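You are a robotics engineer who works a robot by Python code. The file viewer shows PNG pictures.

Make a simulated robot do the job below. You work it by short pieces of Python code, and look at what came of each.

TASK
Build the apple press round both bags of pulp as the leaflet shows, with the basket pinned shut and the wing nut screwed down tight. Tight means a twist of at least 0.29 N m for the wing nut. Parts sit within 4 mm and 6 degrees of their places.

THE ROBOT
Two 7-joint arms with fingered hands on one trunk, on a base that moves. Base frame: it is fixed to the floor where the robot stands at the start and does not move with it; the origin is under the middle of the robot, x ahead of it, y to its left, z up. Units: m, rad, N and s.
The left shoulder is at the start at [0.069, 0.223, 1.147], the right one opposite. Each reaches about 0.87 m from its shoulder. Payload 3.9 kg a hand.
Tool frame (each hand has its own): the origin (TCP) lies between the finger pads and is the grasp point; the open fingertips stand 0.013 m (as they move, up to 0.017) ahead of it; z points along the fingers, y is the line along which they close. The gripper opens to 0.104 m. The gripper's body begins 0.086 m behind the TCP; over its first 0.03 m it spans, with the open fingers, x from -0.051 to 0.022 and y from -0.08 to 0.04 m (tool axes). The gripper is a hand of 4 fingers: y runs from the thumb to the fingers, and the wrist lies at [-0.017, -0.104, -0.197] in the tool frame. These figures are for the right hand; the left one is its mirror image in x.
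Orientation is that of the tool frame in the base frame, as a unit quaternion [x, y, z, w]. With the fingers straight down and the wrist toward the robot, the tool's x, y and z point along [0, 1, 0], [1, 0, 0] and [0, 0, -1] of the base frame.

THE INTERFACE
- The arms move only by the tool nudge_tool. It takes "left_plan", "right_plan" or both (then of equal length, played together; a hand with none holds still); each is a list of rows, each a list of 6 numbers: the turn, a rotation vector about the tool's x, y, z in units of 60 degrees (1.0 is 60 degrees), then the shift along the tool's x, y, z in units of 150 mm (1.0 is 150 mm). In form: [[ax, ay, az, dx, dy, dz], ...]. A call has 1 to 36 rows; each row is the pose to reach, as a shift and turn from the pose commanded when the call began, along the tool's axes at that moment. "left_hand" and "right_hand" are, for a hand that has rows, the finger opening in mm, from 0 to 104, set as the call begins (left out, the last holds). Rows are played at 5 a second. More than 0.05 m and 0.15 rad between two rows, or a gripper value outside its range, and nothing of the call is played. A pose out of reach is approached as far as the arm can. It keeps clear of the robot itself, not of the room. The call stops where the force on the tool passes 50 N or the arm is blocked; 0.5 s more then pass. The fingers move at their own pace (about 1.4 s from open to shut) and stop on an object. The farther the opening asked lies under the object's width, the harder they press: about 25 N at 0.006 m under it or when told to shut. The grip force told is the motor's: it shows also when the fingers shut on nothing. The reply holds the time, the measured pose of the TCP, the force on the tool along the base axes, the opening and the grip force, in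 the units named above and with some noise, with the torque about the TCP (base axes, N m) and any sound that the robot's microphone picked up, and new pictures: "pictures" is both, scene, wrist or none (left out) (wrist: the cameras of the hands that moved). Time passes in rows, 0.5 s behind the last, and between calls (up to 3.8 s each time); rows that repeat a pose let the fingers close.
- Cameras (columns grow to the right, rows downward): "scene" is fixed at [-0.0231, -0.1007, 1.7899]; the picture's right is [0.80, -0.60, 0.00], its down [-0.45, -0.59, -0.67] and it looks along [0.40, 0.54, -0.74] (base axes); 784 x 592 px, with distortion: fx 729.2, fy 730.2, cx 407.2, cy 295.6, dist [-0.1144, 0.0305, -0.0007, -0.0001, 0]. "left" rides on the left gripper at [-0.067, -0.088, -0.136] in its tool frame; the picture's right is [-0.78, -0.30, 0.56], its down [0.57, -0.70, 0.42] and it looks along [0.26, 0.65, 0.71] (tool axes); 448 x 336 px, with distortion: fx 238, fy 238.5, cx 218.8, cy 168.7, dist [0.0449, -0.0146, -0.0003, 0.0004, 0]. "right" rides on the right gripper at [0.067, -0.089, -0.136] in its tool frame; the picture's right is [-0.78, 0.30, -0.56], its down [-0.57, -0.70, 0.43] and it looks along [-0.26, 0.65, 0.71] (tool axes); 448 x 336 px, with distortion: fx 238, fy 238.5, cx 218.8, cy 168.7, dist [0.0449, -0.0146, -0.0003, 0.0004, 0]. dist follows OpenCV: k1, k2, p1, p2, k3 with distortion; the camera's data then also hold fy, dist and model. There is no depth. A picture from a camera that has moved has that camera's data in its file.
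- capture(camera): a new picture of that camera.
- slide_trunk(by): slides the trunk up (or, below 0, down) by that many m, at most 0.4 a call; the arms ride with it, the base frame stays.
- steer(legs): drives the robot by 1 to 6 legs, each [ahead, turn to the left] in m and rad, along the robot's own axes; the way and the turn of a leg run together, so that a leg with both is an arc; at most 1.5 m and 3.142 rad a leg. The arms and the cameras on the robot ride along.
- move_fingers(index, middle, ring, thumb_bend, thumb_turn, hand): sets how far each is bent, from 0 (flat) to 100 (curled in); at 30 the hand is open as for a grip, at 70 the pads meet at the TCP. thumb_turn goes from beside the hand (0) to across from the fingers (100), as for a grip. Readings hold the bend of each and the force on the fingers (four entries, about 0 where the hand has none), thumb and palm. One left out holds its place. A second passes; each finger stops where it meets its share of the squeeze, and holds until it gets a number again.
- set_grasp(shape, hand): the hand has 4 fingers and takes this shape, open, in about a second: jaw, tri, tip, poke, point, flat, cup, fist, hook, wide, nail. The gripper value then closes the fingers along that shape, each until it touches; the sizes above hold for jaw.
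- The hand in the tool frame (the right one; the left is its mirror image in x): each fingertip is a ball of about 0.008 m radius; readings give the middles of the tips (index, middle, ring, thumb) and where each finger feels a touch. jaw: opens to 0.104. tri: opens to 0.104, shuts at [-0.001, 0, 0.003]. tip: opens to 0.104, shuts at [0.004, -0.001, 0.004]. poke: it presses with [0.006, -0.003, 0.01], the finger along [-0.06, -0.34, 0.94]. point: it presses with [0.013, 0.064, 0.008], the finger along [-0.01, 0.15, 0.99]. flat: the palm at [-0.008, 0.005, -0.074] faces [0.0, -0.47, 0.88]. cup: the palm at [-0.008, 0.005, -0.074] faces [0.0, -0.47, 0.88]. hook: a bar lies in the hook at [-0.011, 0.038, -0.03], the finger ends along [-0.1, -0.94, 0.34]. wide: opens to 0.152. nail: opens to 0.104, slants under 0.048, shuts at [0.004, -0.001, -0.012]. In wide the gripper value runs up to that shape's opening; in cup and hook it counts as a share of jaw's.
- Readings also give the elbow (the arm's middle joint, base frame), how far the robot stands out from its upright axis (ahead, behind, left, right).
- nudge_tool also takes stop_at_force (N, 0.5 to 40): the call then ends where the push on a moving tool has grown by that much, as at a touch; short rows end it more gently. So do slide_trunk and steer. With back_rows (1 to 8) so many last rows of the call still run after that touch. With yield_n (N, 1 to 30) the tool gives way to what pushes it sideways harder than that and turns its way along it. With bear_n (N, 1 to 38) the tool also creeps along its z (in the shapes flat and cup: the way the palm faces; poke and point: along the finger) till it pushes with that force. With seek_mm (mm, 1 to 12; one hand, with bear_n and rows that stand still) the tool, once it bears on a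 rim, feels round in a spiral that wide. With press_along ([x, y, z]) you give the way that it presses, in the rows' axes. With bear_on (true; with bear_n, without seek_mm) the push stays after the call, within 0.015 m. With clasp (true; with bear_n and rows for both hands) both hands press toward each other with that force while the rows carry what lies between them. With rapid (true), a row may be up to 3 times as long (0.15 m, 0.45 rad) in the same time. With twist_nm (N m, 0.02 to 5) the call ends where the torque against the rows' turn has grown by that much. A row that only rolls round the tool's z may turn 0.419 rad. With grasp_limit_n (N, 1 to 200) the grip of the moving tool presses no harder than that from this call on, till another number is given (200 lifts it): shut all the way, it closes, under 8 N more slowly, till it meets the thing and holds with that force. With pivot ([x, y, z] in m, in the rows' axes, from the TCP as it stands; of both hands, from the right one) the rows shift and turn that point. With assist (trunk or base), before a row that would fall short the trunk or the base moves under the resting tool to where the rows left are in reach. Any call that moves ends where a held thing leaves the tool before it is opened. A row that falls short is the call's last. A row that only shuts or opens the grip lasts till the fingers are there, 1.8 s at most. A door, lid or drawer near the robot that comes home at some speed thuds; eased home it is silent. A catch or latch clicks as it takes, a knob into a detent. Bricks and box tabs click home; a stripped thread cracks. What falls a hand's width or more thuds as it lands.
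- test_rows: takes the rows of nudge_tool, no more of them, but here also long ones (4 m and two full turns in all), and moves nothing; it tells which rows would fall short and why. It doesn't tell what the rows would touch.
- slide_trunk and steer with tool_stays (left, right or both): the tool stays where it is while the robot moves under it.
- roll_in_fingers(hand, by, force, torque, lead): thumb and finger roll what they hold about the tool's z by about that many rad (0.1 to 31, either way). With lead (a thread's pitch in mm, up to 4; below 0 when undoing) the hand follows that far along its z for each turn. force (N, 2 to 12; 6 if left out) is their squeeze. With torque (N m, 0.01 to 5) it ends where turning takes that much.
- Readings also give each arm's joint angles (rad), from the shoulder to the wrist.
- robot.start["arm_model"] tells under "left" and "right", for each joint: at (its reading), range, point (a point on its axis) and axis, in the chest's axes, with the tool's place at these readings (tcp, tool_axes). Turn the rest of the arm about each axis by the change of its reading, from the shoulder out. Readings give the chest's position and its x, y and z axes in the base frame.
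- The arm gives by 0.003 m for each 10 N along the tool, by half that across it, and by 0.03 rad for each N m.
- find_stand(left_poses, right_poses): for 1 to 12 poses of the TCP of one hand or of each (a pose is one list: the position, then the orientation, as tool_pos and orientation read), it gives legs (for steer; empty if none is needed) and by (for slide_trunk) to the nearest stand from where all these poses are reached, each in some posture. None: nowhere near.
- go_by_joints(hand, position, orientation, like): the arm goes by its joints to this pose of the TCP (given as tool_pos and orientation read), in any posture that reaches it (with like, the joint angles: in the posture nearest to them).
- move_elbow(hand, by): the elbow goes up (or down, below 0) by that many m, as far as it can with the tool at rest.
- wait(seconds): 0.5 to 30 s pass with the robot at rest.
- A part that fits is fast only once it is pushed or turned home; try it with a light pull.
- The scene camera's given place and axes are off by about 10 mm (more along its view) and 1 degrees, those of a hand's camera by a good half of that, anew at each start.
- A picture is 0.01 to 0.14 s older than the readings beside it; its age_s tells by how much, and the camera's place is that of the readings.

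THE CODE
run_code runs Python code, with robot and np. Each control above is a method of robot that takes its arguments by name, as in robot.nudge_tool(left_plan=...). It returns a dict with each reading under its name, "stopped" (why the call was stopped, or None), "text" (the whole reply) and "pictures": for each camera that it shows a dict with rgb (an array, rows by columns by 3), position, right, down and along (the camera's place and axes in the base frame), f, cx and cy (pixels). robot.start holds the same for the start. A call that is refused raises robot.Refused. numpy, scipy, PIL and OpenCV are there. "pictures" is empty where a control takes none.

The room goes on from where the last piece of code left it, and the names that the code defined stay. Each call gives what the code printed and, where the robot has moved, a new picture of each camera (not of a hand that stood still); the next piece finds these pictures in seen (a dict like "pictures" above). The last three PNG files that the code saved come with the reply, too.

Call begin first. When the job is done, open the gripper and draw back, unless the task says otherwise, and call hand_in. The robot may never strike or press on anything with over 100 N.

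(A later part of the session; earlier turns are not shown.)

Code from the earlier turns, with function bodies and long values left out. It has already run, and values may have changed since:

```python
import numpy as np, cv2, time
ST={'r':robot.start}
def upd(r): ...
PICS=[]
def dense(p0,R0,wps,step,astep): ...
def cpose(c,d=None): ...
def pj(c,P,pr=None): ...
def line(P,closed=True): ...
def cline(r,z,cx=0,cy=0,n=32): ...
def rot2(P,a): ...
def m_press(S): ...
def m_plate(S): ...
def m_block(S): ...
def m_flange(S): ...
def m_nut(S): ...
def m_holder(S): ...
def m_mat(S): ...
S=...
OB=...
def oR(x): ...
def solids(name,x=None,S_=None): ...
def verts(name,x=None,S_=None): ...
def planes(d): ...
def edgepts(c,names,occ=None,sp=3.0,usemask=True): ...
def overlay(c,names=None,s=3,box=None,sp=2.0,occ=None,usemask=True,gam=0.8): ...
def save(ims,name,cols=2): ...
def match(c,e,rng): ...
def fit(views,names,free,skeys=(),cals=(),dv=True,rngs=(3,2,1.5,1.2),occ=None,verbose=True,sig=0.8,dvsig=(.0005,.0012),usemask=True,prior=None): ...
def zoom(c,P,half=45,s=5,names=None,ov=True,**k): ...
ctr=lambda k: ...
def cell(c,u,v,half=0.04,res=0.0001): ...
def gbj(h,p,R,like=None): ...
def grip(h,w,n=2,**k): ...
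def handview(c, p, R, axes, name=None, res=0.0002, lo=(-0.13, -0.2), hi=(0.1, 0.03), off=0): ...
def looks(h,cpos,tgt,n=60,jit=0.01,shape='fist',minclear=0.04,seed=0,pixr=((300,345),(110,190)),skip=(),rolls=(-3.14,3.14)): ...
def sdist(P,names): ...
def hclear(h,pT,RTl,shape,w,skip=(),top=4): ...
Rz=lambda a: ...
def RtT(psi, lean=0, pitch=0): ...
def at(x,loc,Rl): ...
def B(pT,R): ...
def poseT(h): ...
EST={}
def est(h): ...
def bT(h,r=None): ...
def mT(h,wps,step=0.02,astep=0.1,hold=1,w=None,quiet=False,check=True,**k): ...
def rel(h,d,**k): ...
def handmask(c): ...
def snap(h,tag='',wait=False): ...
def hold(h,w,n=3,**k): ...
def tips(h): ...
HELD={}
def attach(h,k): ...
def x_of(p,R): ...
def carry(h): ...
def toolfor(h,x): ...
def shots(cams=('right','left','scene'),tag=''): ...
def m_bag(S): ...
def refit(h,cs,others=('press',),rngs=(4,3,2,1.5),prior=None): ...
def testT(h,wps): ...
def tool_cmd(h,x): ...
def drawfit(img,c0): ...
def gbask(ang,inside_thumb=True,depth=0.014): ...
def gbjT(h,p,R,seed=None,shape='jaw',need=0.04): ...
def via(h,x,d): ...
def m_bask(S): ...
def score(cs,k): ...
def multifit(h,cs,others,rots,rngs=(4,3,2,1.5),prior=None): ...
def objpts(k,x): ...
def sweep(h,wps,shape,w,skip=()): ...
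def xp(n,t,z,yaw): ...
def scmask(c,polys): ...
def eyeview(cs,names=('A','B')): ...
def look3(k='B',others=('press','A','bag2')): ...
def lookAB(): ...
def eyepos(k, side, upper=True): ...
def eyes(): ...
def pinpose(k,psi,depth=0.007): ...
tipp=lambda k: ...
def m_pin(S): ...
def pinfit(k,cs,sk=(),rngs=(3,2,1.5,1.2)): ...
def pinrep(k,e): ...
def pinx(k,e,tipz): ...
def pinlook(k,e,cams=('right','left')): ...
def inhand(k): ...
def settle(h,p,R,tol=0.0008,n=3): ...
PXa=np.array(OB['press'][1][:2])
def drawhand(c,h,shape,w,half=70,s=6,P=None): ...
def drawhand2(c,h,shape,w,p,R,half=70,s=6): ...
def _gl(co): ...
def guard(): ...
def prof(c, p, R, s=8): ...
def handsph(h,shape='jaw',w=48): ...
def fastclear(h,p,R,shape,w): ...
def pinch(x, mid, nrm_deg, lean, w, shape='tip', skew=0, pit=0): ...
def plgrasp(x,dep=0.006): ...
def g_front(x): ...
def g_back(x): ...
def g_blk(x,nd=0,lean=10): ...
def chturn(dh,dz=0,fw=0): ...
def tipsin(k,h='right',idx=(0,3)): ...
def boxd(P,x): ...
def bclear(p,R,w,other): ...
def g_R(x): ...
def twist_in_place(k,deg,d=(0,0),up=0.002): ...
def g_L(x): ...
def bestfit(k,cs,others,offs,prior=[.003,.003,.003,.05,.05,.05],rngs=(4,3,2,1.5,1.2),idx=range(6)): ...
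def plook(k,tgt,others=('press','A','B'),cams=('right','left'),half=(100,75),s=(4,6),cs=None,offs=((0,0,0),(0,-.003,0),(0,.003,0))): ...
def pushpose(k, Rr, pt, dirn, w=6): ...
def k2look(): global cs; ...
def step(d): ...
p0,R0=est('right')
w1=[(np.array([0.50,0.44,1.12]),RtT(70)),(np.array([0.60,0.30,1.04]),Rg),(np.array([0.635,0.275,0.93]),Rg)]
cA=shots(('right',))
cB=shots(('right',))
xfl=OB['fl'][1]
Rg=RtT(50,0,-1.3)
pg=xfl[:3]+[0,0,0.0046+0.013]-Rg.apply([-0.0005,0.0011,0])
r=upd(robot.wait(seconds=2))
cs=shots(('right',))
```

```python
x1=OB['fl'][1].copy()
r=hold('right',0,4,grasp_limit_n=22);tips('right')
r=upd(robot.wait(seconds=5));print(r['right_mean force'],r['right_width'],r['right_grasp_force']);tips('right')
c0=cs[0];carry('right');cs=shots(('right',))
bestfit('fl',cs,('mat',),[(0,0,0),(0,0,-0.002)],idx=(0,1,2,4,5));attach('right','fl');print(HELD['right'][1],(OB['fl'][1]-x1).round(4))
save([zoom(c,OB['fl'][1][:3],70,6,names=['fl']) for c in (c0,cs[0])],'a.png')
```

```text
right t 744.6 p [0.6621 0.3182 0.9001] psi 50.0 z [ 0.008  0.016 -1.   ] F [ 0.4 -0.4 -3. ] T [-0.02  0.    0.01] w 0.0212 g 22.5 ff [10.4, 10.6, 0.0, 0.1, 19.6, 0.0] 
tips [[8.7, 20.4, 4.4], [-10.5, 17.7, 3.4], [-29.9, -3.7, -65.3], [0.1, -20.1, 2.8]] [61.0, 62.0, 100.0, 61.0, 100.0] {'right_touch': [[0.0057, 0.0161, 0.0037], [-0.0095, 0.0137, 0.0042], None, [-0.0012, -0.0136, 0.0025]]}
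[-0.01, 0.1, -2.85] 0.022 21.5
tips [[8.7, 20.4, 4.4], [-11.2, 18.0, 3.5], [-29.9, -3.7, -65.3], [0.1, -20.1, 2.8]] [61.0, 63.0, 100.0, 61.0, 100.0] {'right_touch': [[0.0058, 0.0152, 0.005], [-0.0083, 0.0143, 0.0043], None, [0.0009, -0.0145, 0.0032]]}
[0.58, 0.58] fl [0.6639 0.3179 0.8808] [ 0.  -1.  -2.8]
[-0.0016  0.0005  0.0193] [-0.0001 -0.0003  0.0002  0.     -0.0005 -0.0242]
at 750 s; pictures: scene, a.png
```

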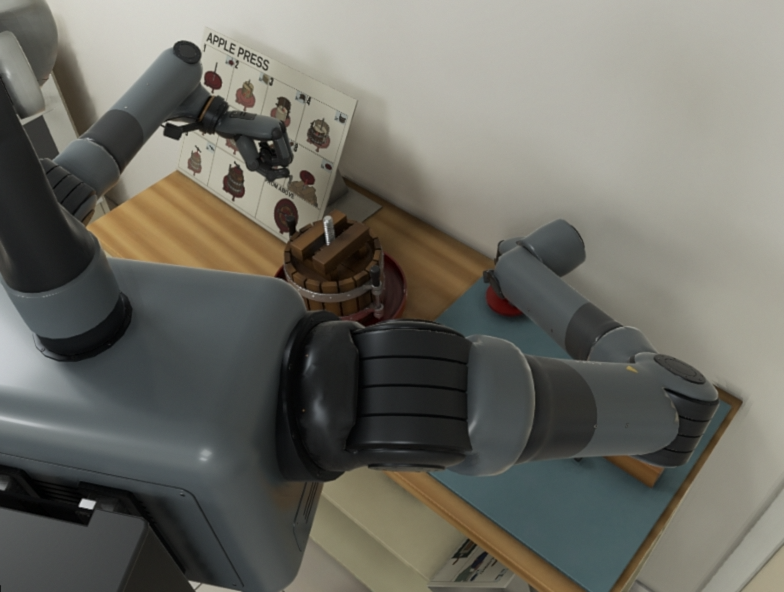

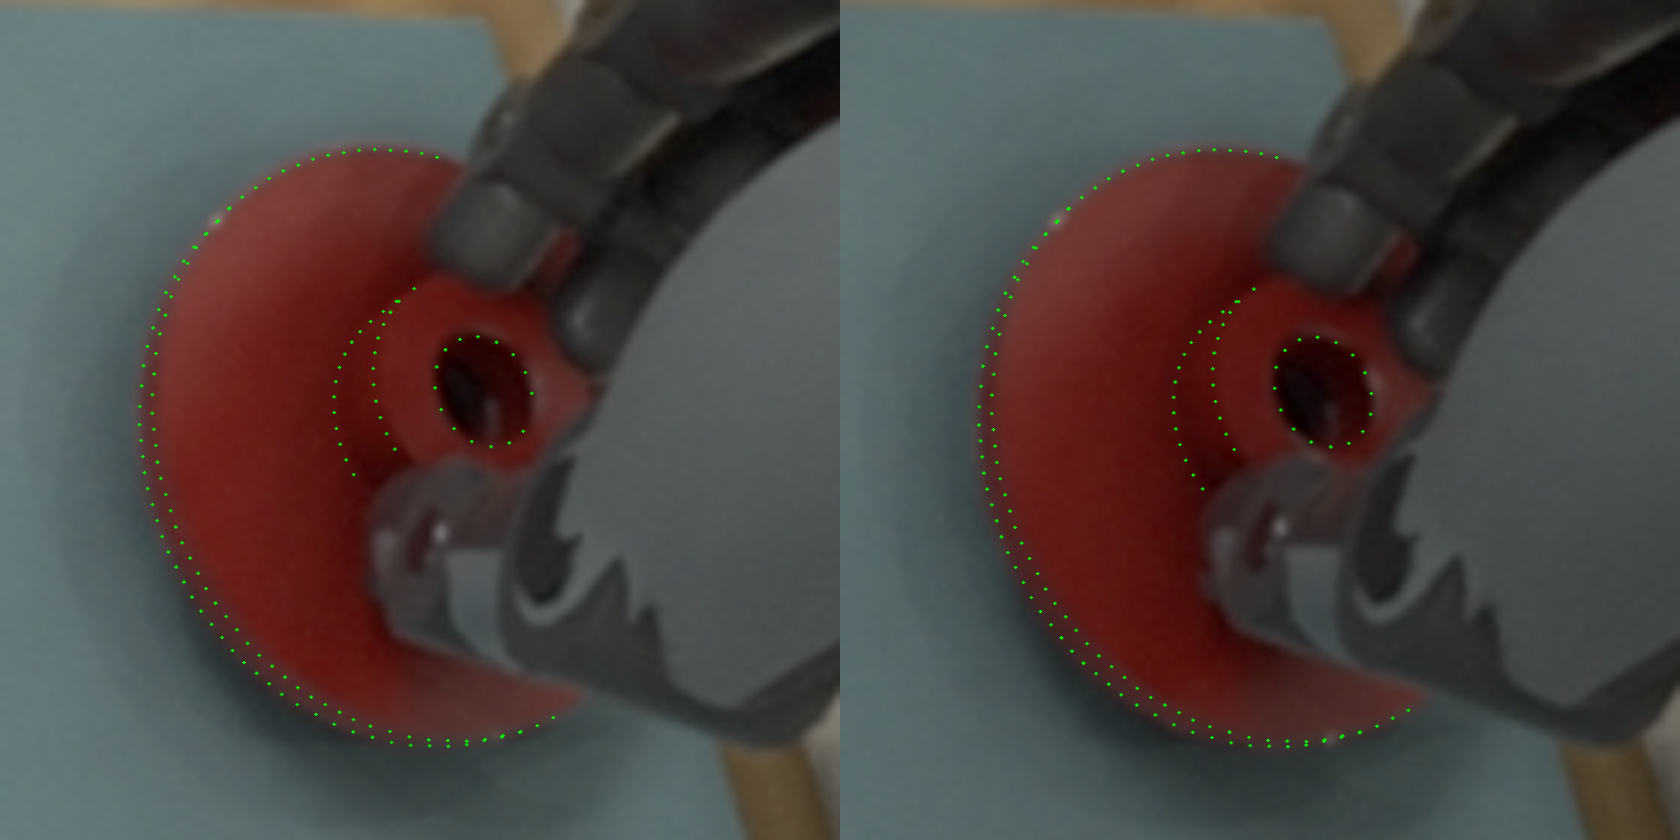

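```python
OB['fl'][1][4:]=0;attach('right','fl');x0=OB['fl'][1].copy()
xF=xp(*PXa,1.045,0)
wps=[toolfor('right',xp(x0[0]-0.01,x0[1],0.93,0)),toolfor('right',xp(0.60,0.37,1.05,0)),toolfor('right',xp(0.54,0.44,1.10,0)),toolfor('right',xp(PXa[0],PXa[1],1.10,0)),toolfor('right',xp(PXa[0],PXa[1],1.091,0))]
d=sweep('right',wps,'tri',26);okk=testT('right',wps)
assert okk and d>0.006
r=mT('right',wps[:3],step=0.011,astep=0.08,hold=1);assert not r['stopped']
r=mT('right',wps[3:],step=0.007,astep=0.08,hold=3,stop_at_force=3)
oth=('press','A','B','pl1','pl2','k1','k2')
def flook(cs=None,k='fl',idx=(0,1,2,4,5),half=(70,55),s=(6,8),skeys=()):
    if cs is None: carry('right');cs=shots(('right','left'))
    bestfit(k,cs,oth,[(0,0,0),(0,-.002,0),(0,0,-.002),(0,0,.002)],idx=idx)
    if skeys: fit(cs,[k,*oth],{k:idx},skeys=skeys,rngs=(2,1.5,1.2),prior=[.003,.003,.003,.05,.05,.05])
    if HELD.get('right'): attach('right',k)
    x=OB[k][1];print('off axis mm',((x[:2]-PXa)*1e3).round(1),'z',x[2].round(4),'lean',np.degrees(oR(x)[:2,2]).round(1))
    save([zoom(c,x[:3],hh,ss,names=[k,*oth]) for c,hh,ss in zip(cs,half,s)],'a.png',2);return cs
cs=flook()
```

```text
part (0.0169, 'press', [0.463, 0.525, 1.11]) hand (18.9, 'press', [0.0, -26.0, 8.0])
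13 every row is in reach
right t 756.1 p [0.5367 0.4424 1.1173] psi 50.0 z [ 0.008  0.016 -1.   ] F [ 0.6  0.2 -2.9] T [-0.05  0.02  0.  ] w 0.0211 g 22.0 ff [11.0, 10.6, 0.0, 0.1, 19.8, 0.0] 
right t 761.8 p [0.464  0.5249 1.111 ] psi 50.0 z [ 0.008  0.016 -1.   ] F [-0.5 -0.2 -2.2] T [ 0.02  0.05 -0.03] w 0.021 g 22.3 ff [11.0, 11.7, 0.1, 0.0, 20.4, 0.0] 
[0.43, 0.42, 0.42, 0.42] fl [0.4626 0.5252 1.0917] [ 0.   0.6 -1.2]
off axis mm [-2.5  0.4] z 1.0917 lean [-1.2 -0.6]
at 762 s; pictures: scene, right, a.png
```

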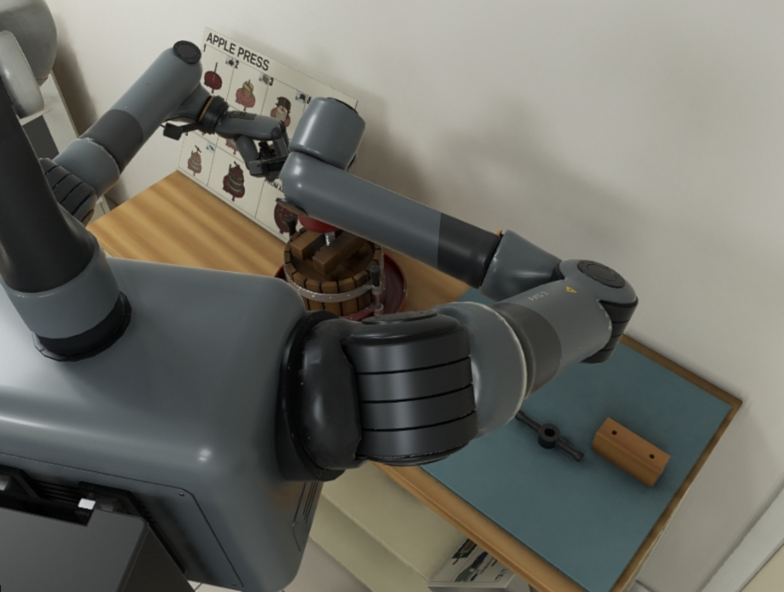

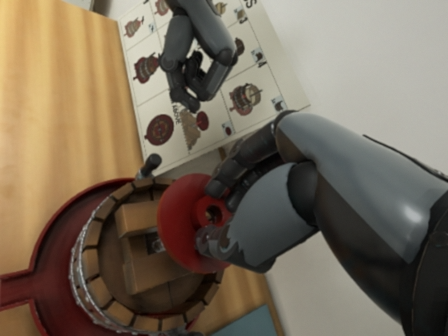

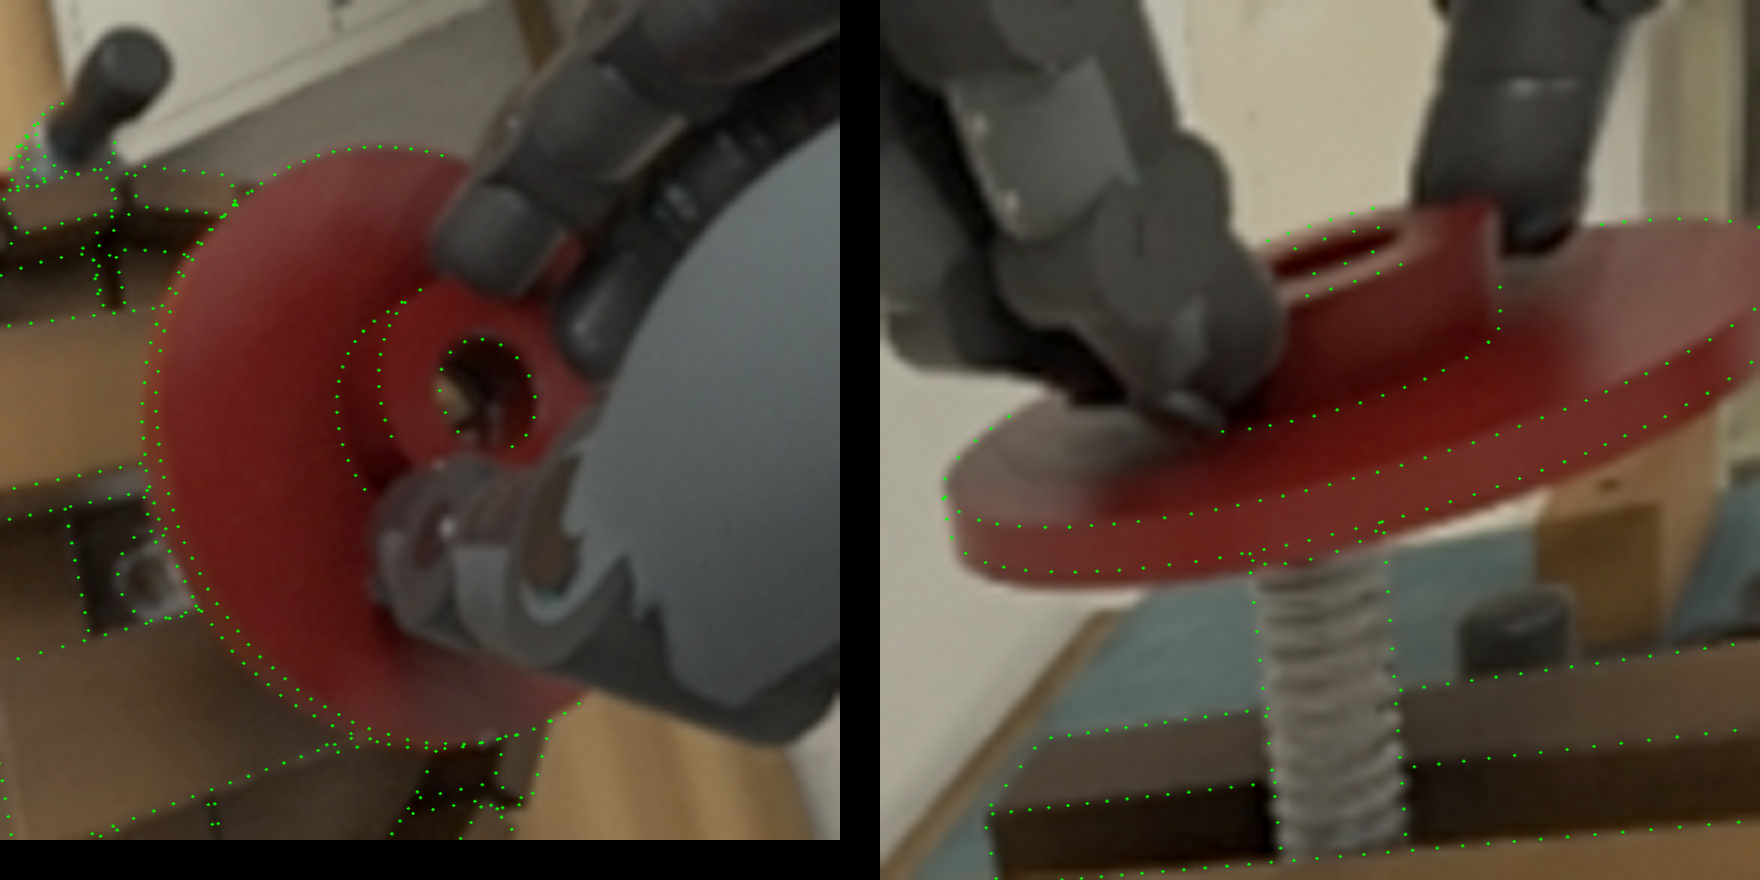

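```python
S['fH']=0.006;S['hH']=0.0174;OB['fl'][1][2]-=0.0013
cs=flook(cs,skeys=('fR','fH','hH','hR','hRi'))
r=mT('right',[via('right',xF,[0,0,1.083-1.045])],step=0.002,astep=0.02,hold=3,stop_at_force=2.5)
cs=flook()
```

```text
[0.54, 0.54, 0.54, 0.54] fl [0.4629 0.5253 1.0903] [ 0.   0.3 -1.2]
n 3159 median|e| 0.37
  fl [0.4628 0.5254 1.0898] [ 0.   0.8 -1.1] sd [0.16, 0.15, 0.2, 0.25, 0.24]
{'fR': 40.0, 'fH': 6.8, 'hH': 17.6, 'hR': 15.9, 'hRi': 7.7}
off axis mm [-2.3  0.5] z 1.0898 lean [-1.1 -0.8]
right t 763.8 p [0.4653 0.5243 1.1028] psi 49.9 z [-0.006  0.005 -1.   ] F [-1.  -0.8 -2.6] T [ 0.02 -0.   -0.03] w 0.021 g 22.3 ff [10.9, 11.7, 0.0, 0.0, 20.3, 0.1] 
[0.62, 0.62, 0.62, 0.62] fl [0.4658 0.5245 1.0824] [-0.1  0.3 -0.5]
off axis mm [ 0.7 -0.3] z 1.0824 lean [-0.5 -0.3]
at 764 s; pictures: scene, right, a.png
```

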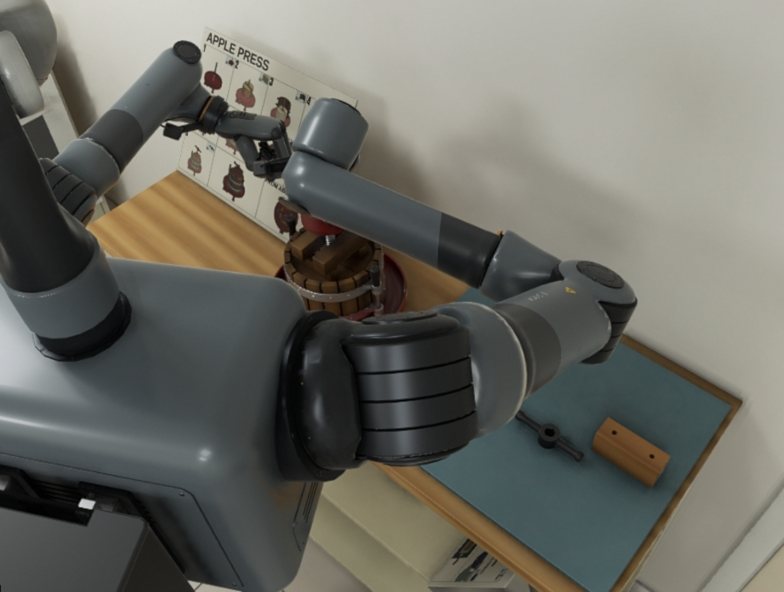

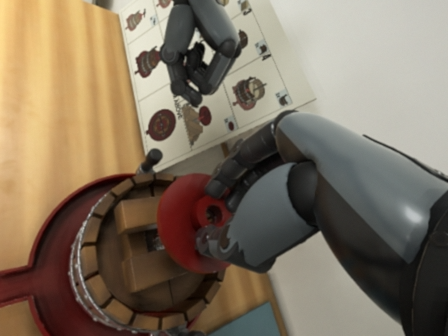

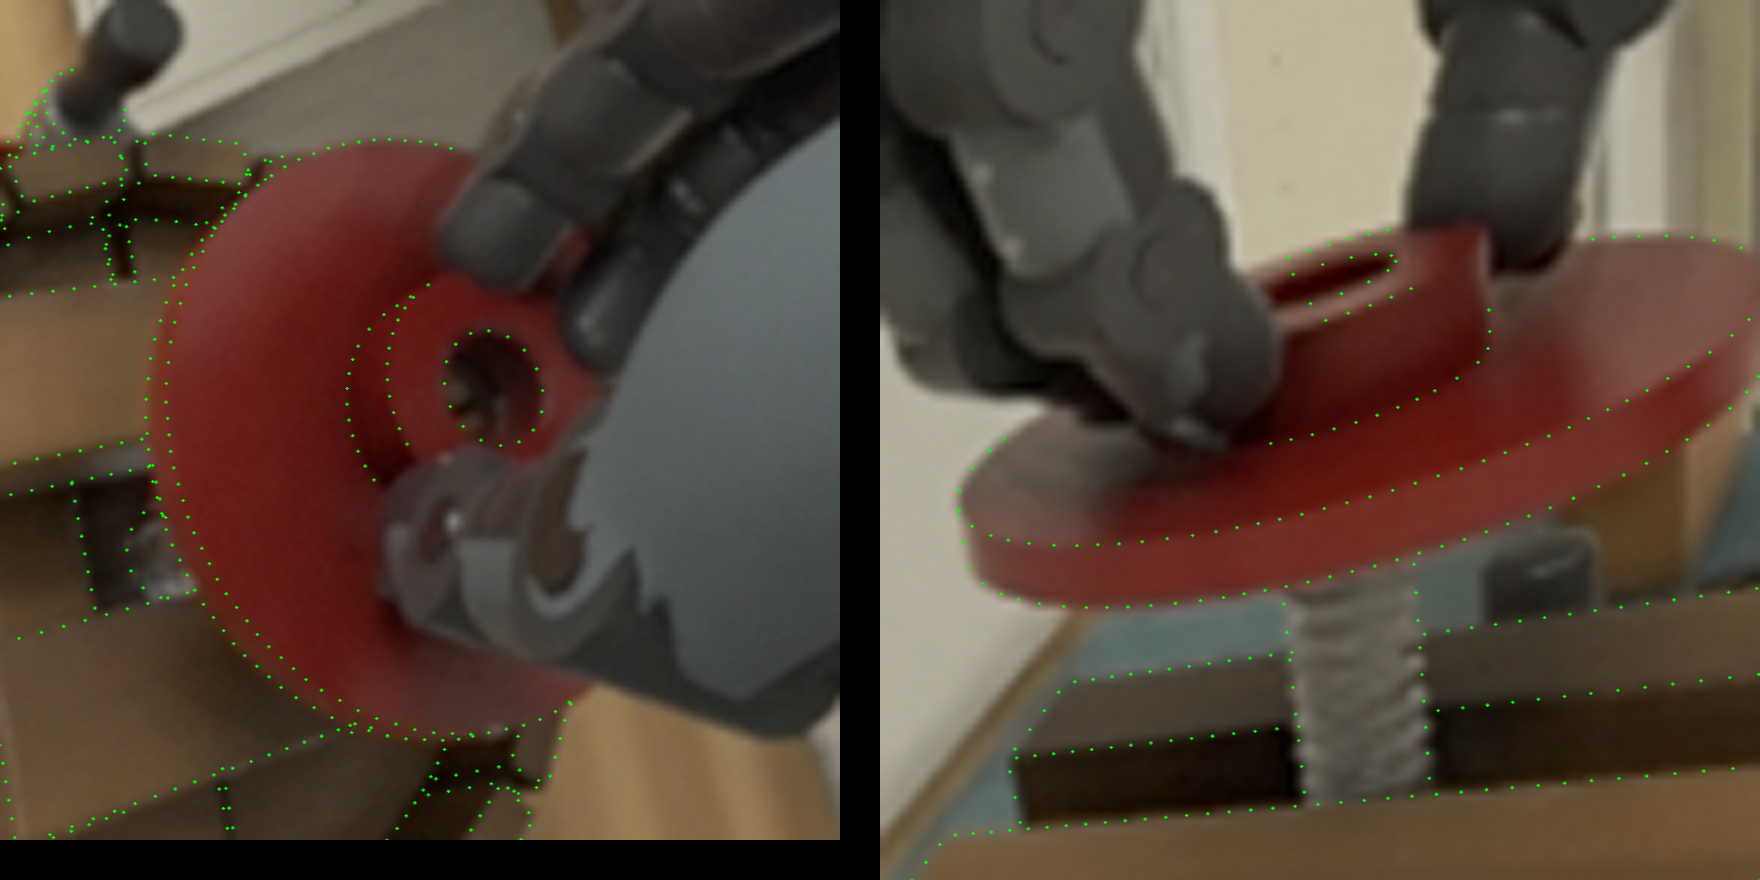

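```python
r=mT('right',[via('right',xF,[0,0,0.035]),via('right',xF,[0,0,0.016])],step=0.0015,astep=0.02,hold=2,stop_at_force=3)
cs=flook()
```

```text
right t 767.4 p [0.4682 0.5275 1.0892] psi 49.9 z [-0.009  0.004 -1.   ] F [4.9 3.9 0.4] T [ 0.07 -0.07  0.01] w 0.0123 g 21.9 ff [0.0, 5.5, 0.1, 0.1, 0.1, 0.1] STOP: stopped in row 13 (right hand): the force on the tool changed by as much as was asked; the commanded pose now lies on the row's line, as far along as the tool got
    ["stopped in row 13 (right hand): the force on the tool changed by as much as was asked; the commanded pose now lies on the row's line, as far along as the tool got"]
[0.17, 0.14, 0.12, 0.1] fl [0.4643 0.5245 1.0687] [-0.1  1.4  2. ]
off axis mm [-0.8 -0.4] z 1.0687 lean [ 2.  -1.4]
at 770 s; pictures: scene, right, a.png
```

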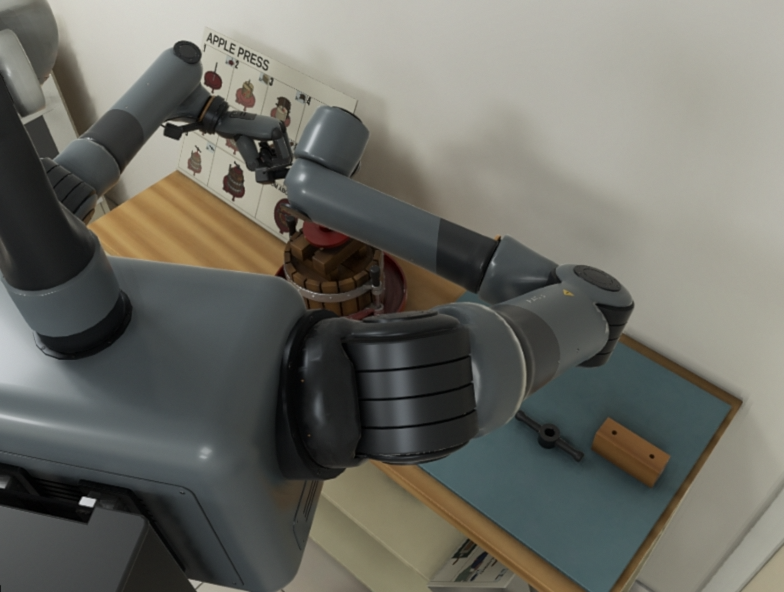

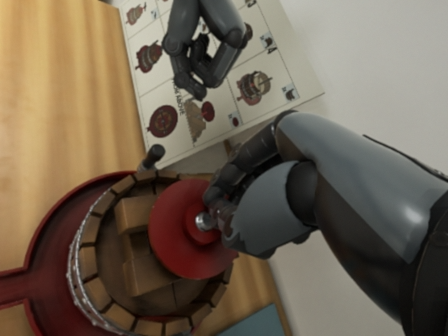

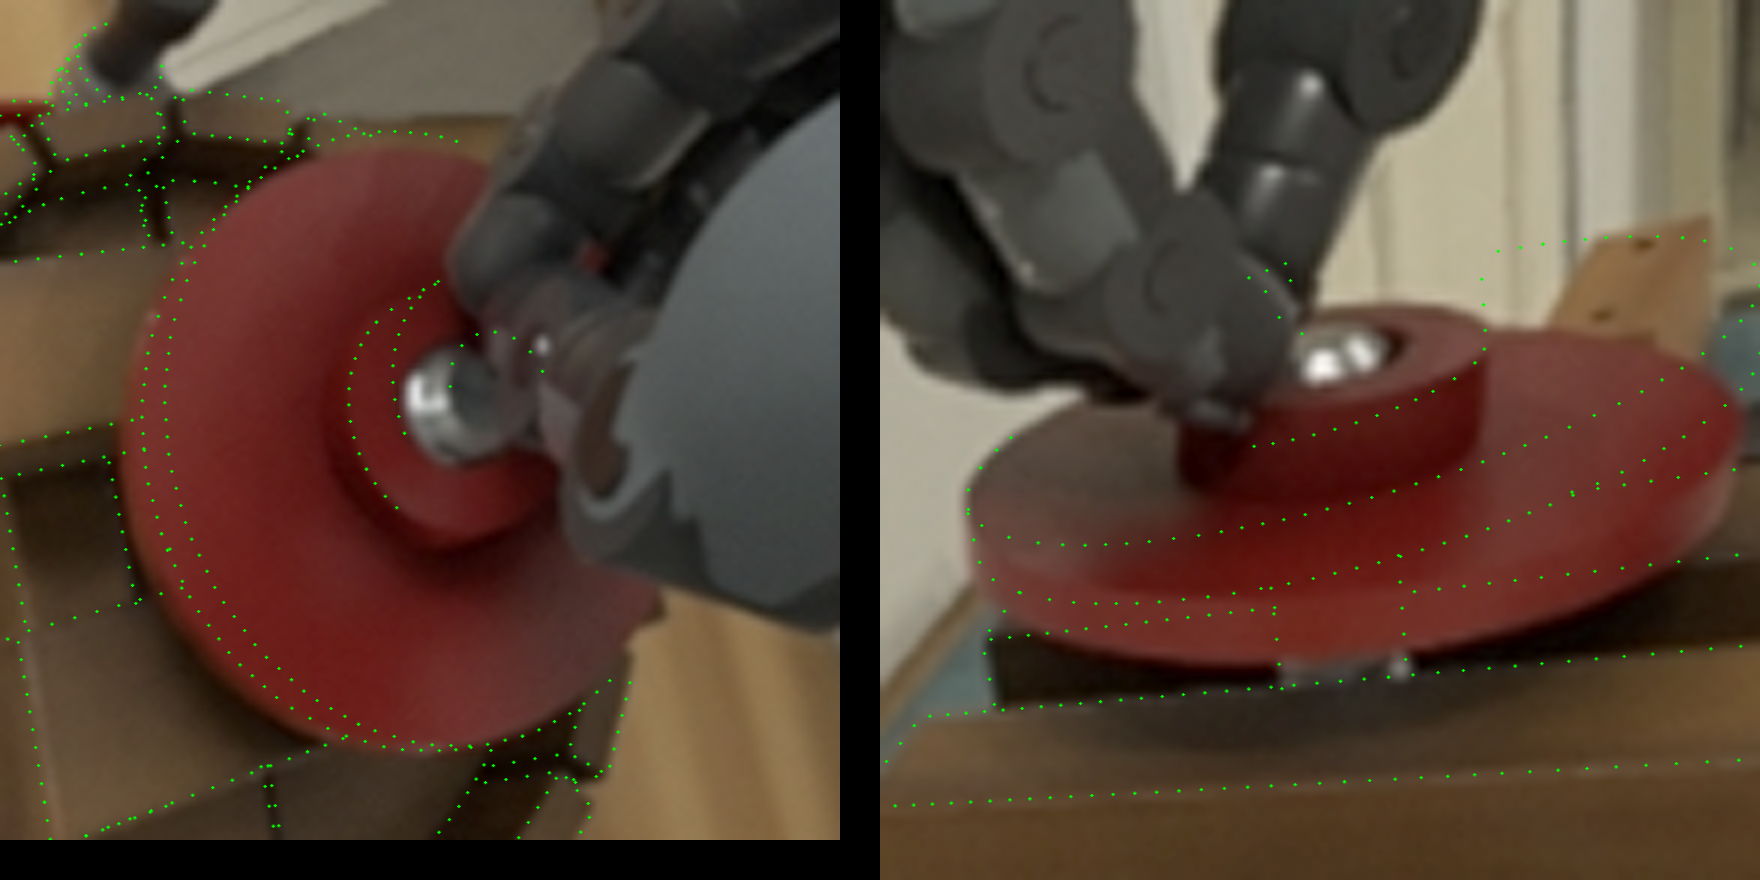

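```python
HELD.pop('right',None);tips('right');print(ST['r']['right_mean force'] if 'right_mean force' in ST['r'] else '')
OB['fl'][1][:]=[PXa[0]-0.001,PXa[1],1.061,0,0,0]
bestfit('fl',cs,oth,[(0,0,dz,0,a_,b_) for dz in(-0.002,0.001) for a_ in(-0.08,0,0.08) for b_ in(-0.15,-0.07)],idx=(0,1,2,4,5),prior=[.003,.003,.003,.05,.1,.1])
x=OB['fl'][1];print((x[:2]-PXa)*1e3,np.degrees(oR(x)[:2,2]));tipsin('fl',idx=(0,1,3))
save([zoom(c,x[:3],hh,ss,names=['fl',*oth]) for c,hh,ss in zip(cs,(70,55),(6,8))],'a.png',2)
```

```text
tips [[8.3, 11.2, 1.7], [-11.0, 10.8, 2.1], [-30.0, -3.5, -65.7], [1.3, 2.5, -4.2]] [70.0, 69.0, 100.0, 74.0, 100.0] {'right_touch': [None, [-0.0072, 0.0079, 0.0104], None, None]}
[4.62, 5.46, 0.82]
[0.56, 0.56, 0.56, 0.56, 0.56, 0.56, 0.56, 0.56, 0.55, 0.35, 0.3, 0.3] fl [0.4662 0.5247 1.0617] [ 0.   1.1 -8.6]
[ 1.1064 -0.1608] [-8.5246 -1.077 ]
tips in fl [[6.9, 17.1, 24.6], [21.2, 4.4, 22.1], [7.6, 6.0, 30.6]]
at 770 s; pictures: a.png
```

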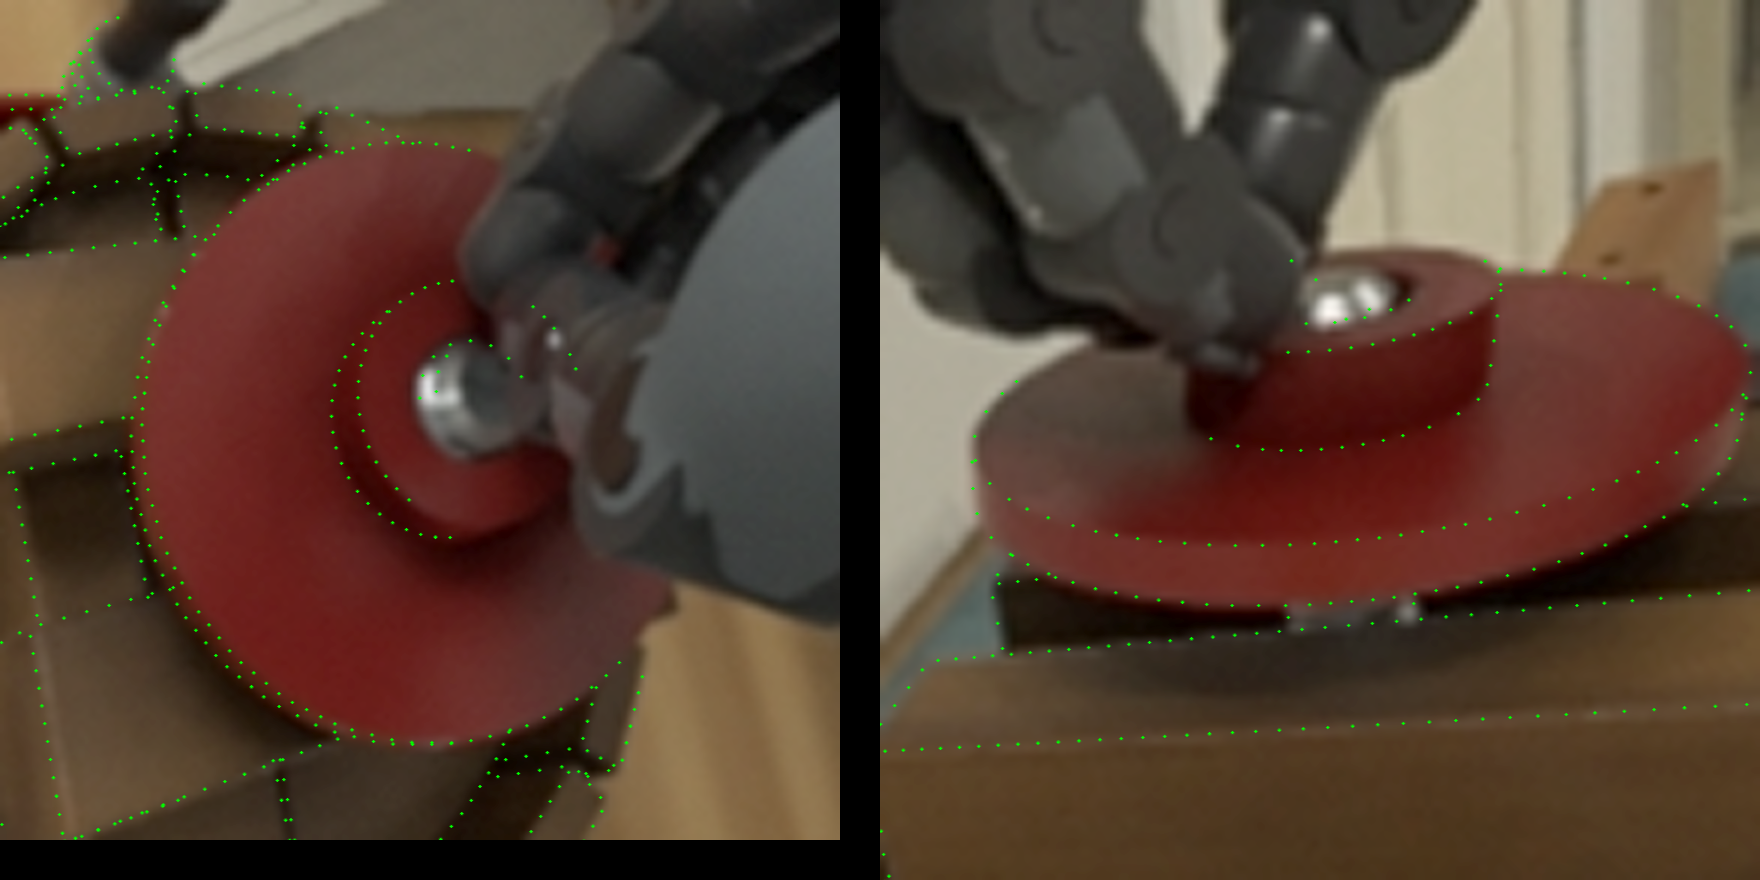

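```python
EST.clear()
for i in range(4):
    r=step([0.0007,0.0006,0.0])
    print([l for l in r['text'].split('\n') if 'sound' in l or 'mean' in l and 'right' in l])
    if np.linalg.norm(r['right_ft_force'])<1.8: break
r=rel('right',[0.003,0.003,0.012],step=0.003,hold=2)
cs=shots(('right','left'))
OB['fl'][1][:]=[PXa[0],PXa[1],1.045,0,0,0]
cs=flook(cs)
```

```text
right t 772.7 p [0.4685 0.5275 1.089 ] psi 50.0 z [-0.007  0.004 -1.   ] F [5.3 4.  1.3] T [ 0.06 -0.09  0.04] w 0.0122 g 21.7 ff [0.0, 5.8, 0.0, 0.0, 0.1, 0.1] 
[]
right t 774.2 p [0.4695 0.5267 1.0896] psi 50.0 z [-0.011  0.001 -1.   ] F [ 4.2  3.5 -0.7] T [ 0.04 -0.04 -0.02] w 0.0121 g 22.3 ff [0.1, 5.1, 0.0, 0.1, 0.0, 0.0] 
[]
right t 775.6 p [0.4697 0.5267 1.0893] psi 49.9 z [-0.01   0.003 -1.   ] F [4.5 2.6 0.9] T [-0.   -0.06  0.03] w 0.0121 g 22.4 ff [0.1, 4.9, 0.1, 0.1, 0.0, 0.0] 
[]
right t 777.4 p [0.4689 0.5279 1.0917] psi 50.1 z [-0.012  0.003 -1.   ] F [1.4 1.3 6.7] T [ 0.03 -0.02  0.01] w 0.0 g 0.0 ff [0.0, 0.0, 0.0, 0.1, 8.6, 0.0] 
[]
right t 779.0 p [0.4725 0.53   1.1002] psi 50.0 z [-0.015 -0.004 -1.   ] F [-0.3 -0.4  0.5] T [ 0.02 -0.02  0.  ] w 0.0 g 21.7 ff [0.1, 0.0, 0.0, 0.0, 0.0, 0.1] 
[0.6, 0.6, 0.6, 0.6] fl [0.4655 0.5251 1.0456] [ 0.  -0.4 -0.2]
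off axis mm [0.4 0.2] z 1.0456 lean [-0.2  0.4]
at 780 s; pictures: scene, right, a.png
```

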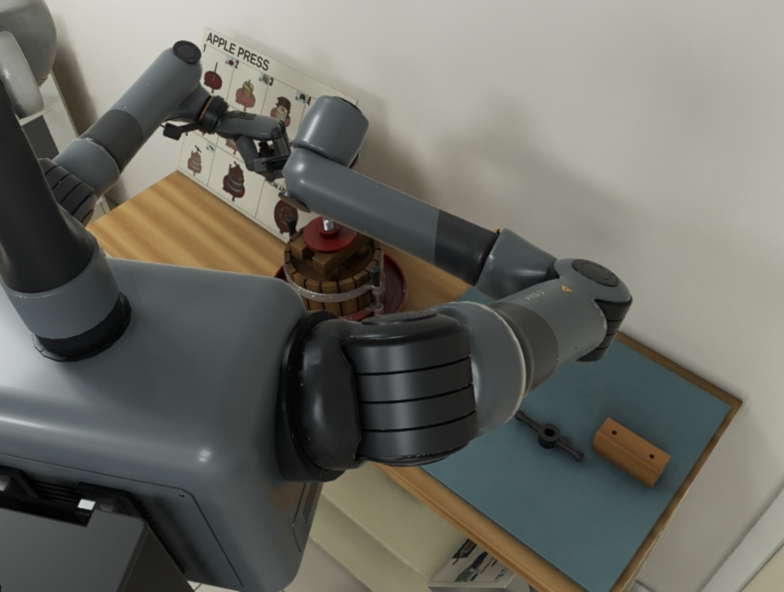

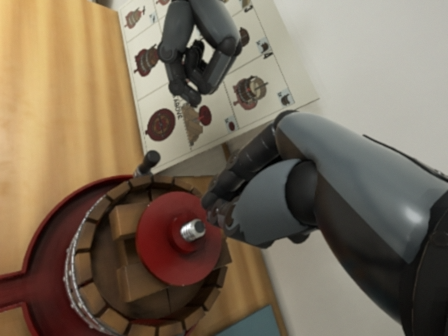

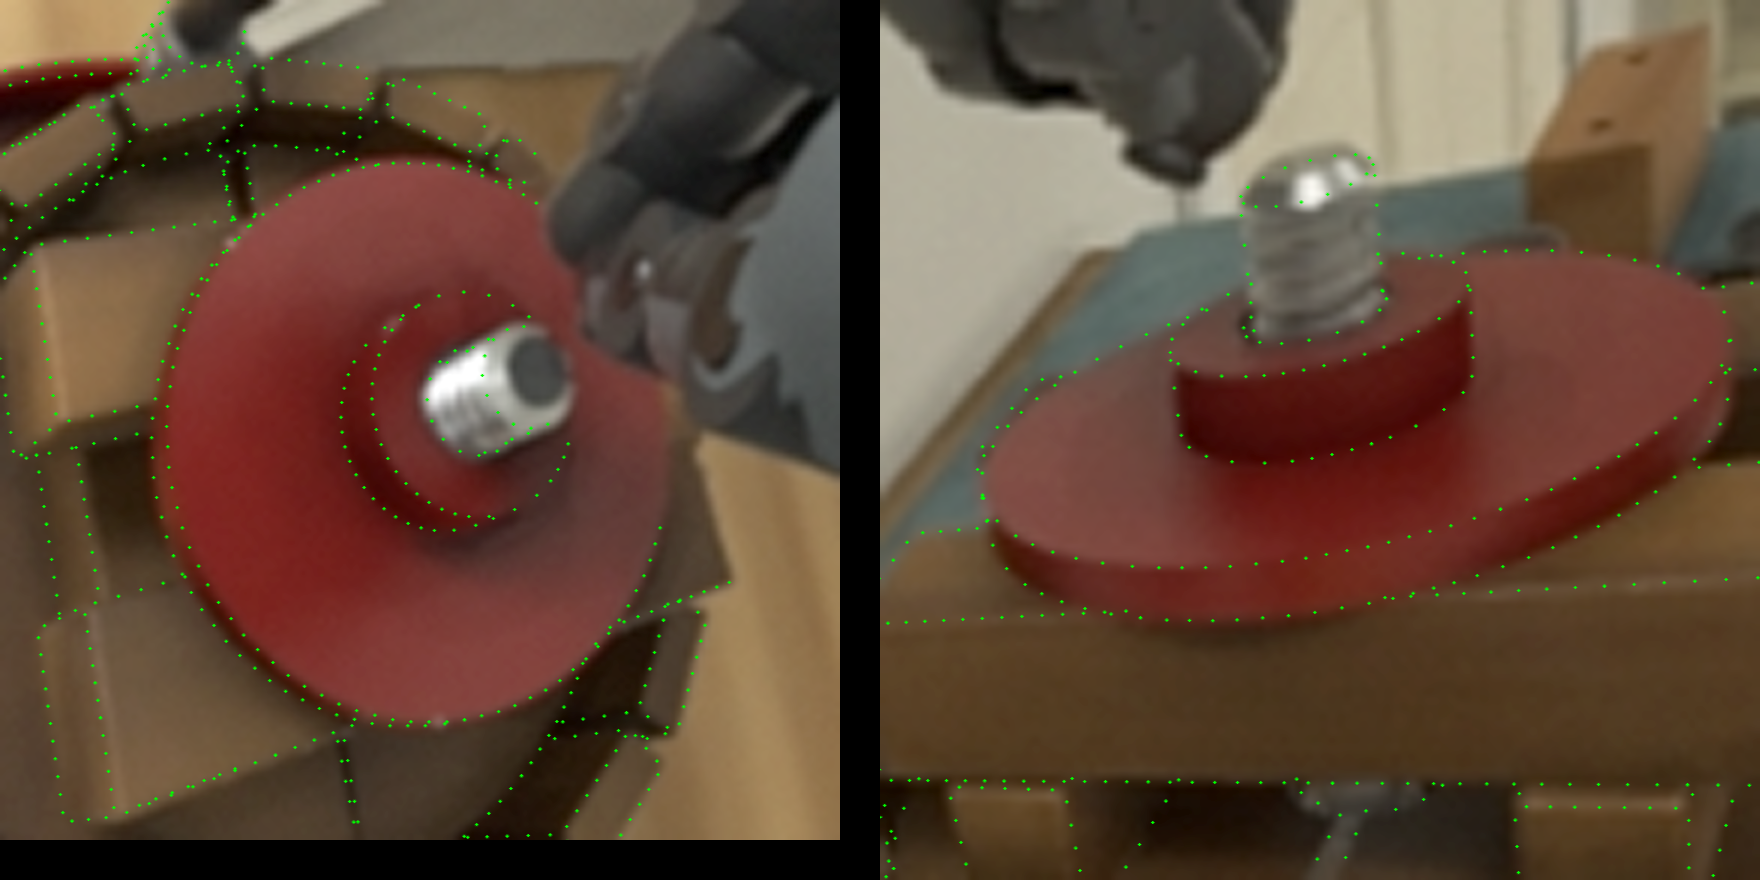

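```python
r=rel('right',[0.01,-0.02,0.02],step=0.01,hold=2,w=48,grasp_limit_n=200)
cs=shots(('right','left','scene'))
fit(cs[:2],['fl',*oth],{'press':(0,1,3),'A':(0,1,3),'B':(0,1,3),'fl':(0,1,2),'k1':(0,1,3),'k2':(0,1,3)},rngs=(2,1.5,1.2),prior=[.002,.002,.002,.03,.05,.05],dvsig=(.0007,.002))
ims=[]
for c in [PICS[113],PICS[114],[c for c in PICS[115:130] if c['cam']=='left'][0]]:
    cp,_=cpose(c);v=np.r_[cp[:2]-PXa,0];v/=np.linalg.norm(v);ex_=np.cross([0,0,1.],v)
    uu,zz=np.meshgrid(np.arange(-0.012,0.012,0.00008),np.arange(1.084,1.01,-0.00008))
    dep=np.sqrt(np.clip(0.0066**2-uu**2,0,None))
    P=np.r_[PXa,0]+uu[...,None]*ex_+dep[...,None]*v+zz[...,None]*[0,0,1.];u=pj(c,P.reshape(-1,3)).astype(np.float32).reshape(*uu.shape,2)
    im=cv2.remap(np.ascontiguousarray(c['rgb']),u[...,0],u[...,1],cv2.INTER_CUBIC);ims.append(im)
    g=im.mean(2)[150:850];f=np.linspace(150,700,1101)
    out=[]
    for col in (100,150,200):
        s_=g[:,col-12:col+12].mean(1);s_=(s_-np.convolve(s_,np.ones(61)/61,'same'))*np.hanning(len(s_));F=np.exp(-2j*np.pi*f[:,None]*zz[150:850,0])@s_;i=np.abs(F).argmax();out.append((round(1e3/f[i],3),F))
    i=np.abs(out[1][1]).argmax();print([o[0] for o in out],'phase l,c,r',[round(float(np.angle(o[1][i]/out[1][1][i])),2) for o in out])
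save(ims,'a.png',3)
```

```text
right t 780.8 p [0.481  0.5089 1.1194] psi 50.0 z [-0.016 -0.001 -1.   ] F [ 1.2 -0.6 -0.3] T [-0.02  0.01  0.02] w 0.0476 g 0.0 ff [0.0, 0.1, 0.0, 0.0, 0.1, 0.1] 
n 3266 median|e| 0.36
  press [0.465  0.525  0.9137] [0.4 0.  0. ] sd [0.13, 0.16, 0.23]
  A [0.464  0.5236 0.9111] [1.4 0.  0. ] sd [0.15, 0.17, 0.12]
  B [0.464  0.5237 0.911 ] [-178.    0.    0.] sd [0.1, 0.14, 0.09]
  fl [0.4652 0.525  1.0456] [ 0.  -0.4 -0.2] sd [0.14, 0.17, 0.13]
  k1 [0.4639 0.5488 1.0208] [1.4 0.  0. ] sd [0.14, 0.23, 0.29]
  k2 [0.4647 0.5011 1.0206] [1.5 0.  0. ] sd [0.17, 0.31, 0.4]
[np.float64(3.774), np.float64(3.854), np.float64(3.781)] phase l,c,r [-0.15, 0.0, 0.77]
[np.float64(3.788), np.float64(3.854), np.float64(3.781)] phase l,c,r [-0.8, 0.0, 0.75]
[np.float64(3.984), np.float64(3.96), np.float64(3.922)] phase l,c,r [-0.56, -0.0, 0.09]
at 781 s; pictures: scene, right, a.png
```

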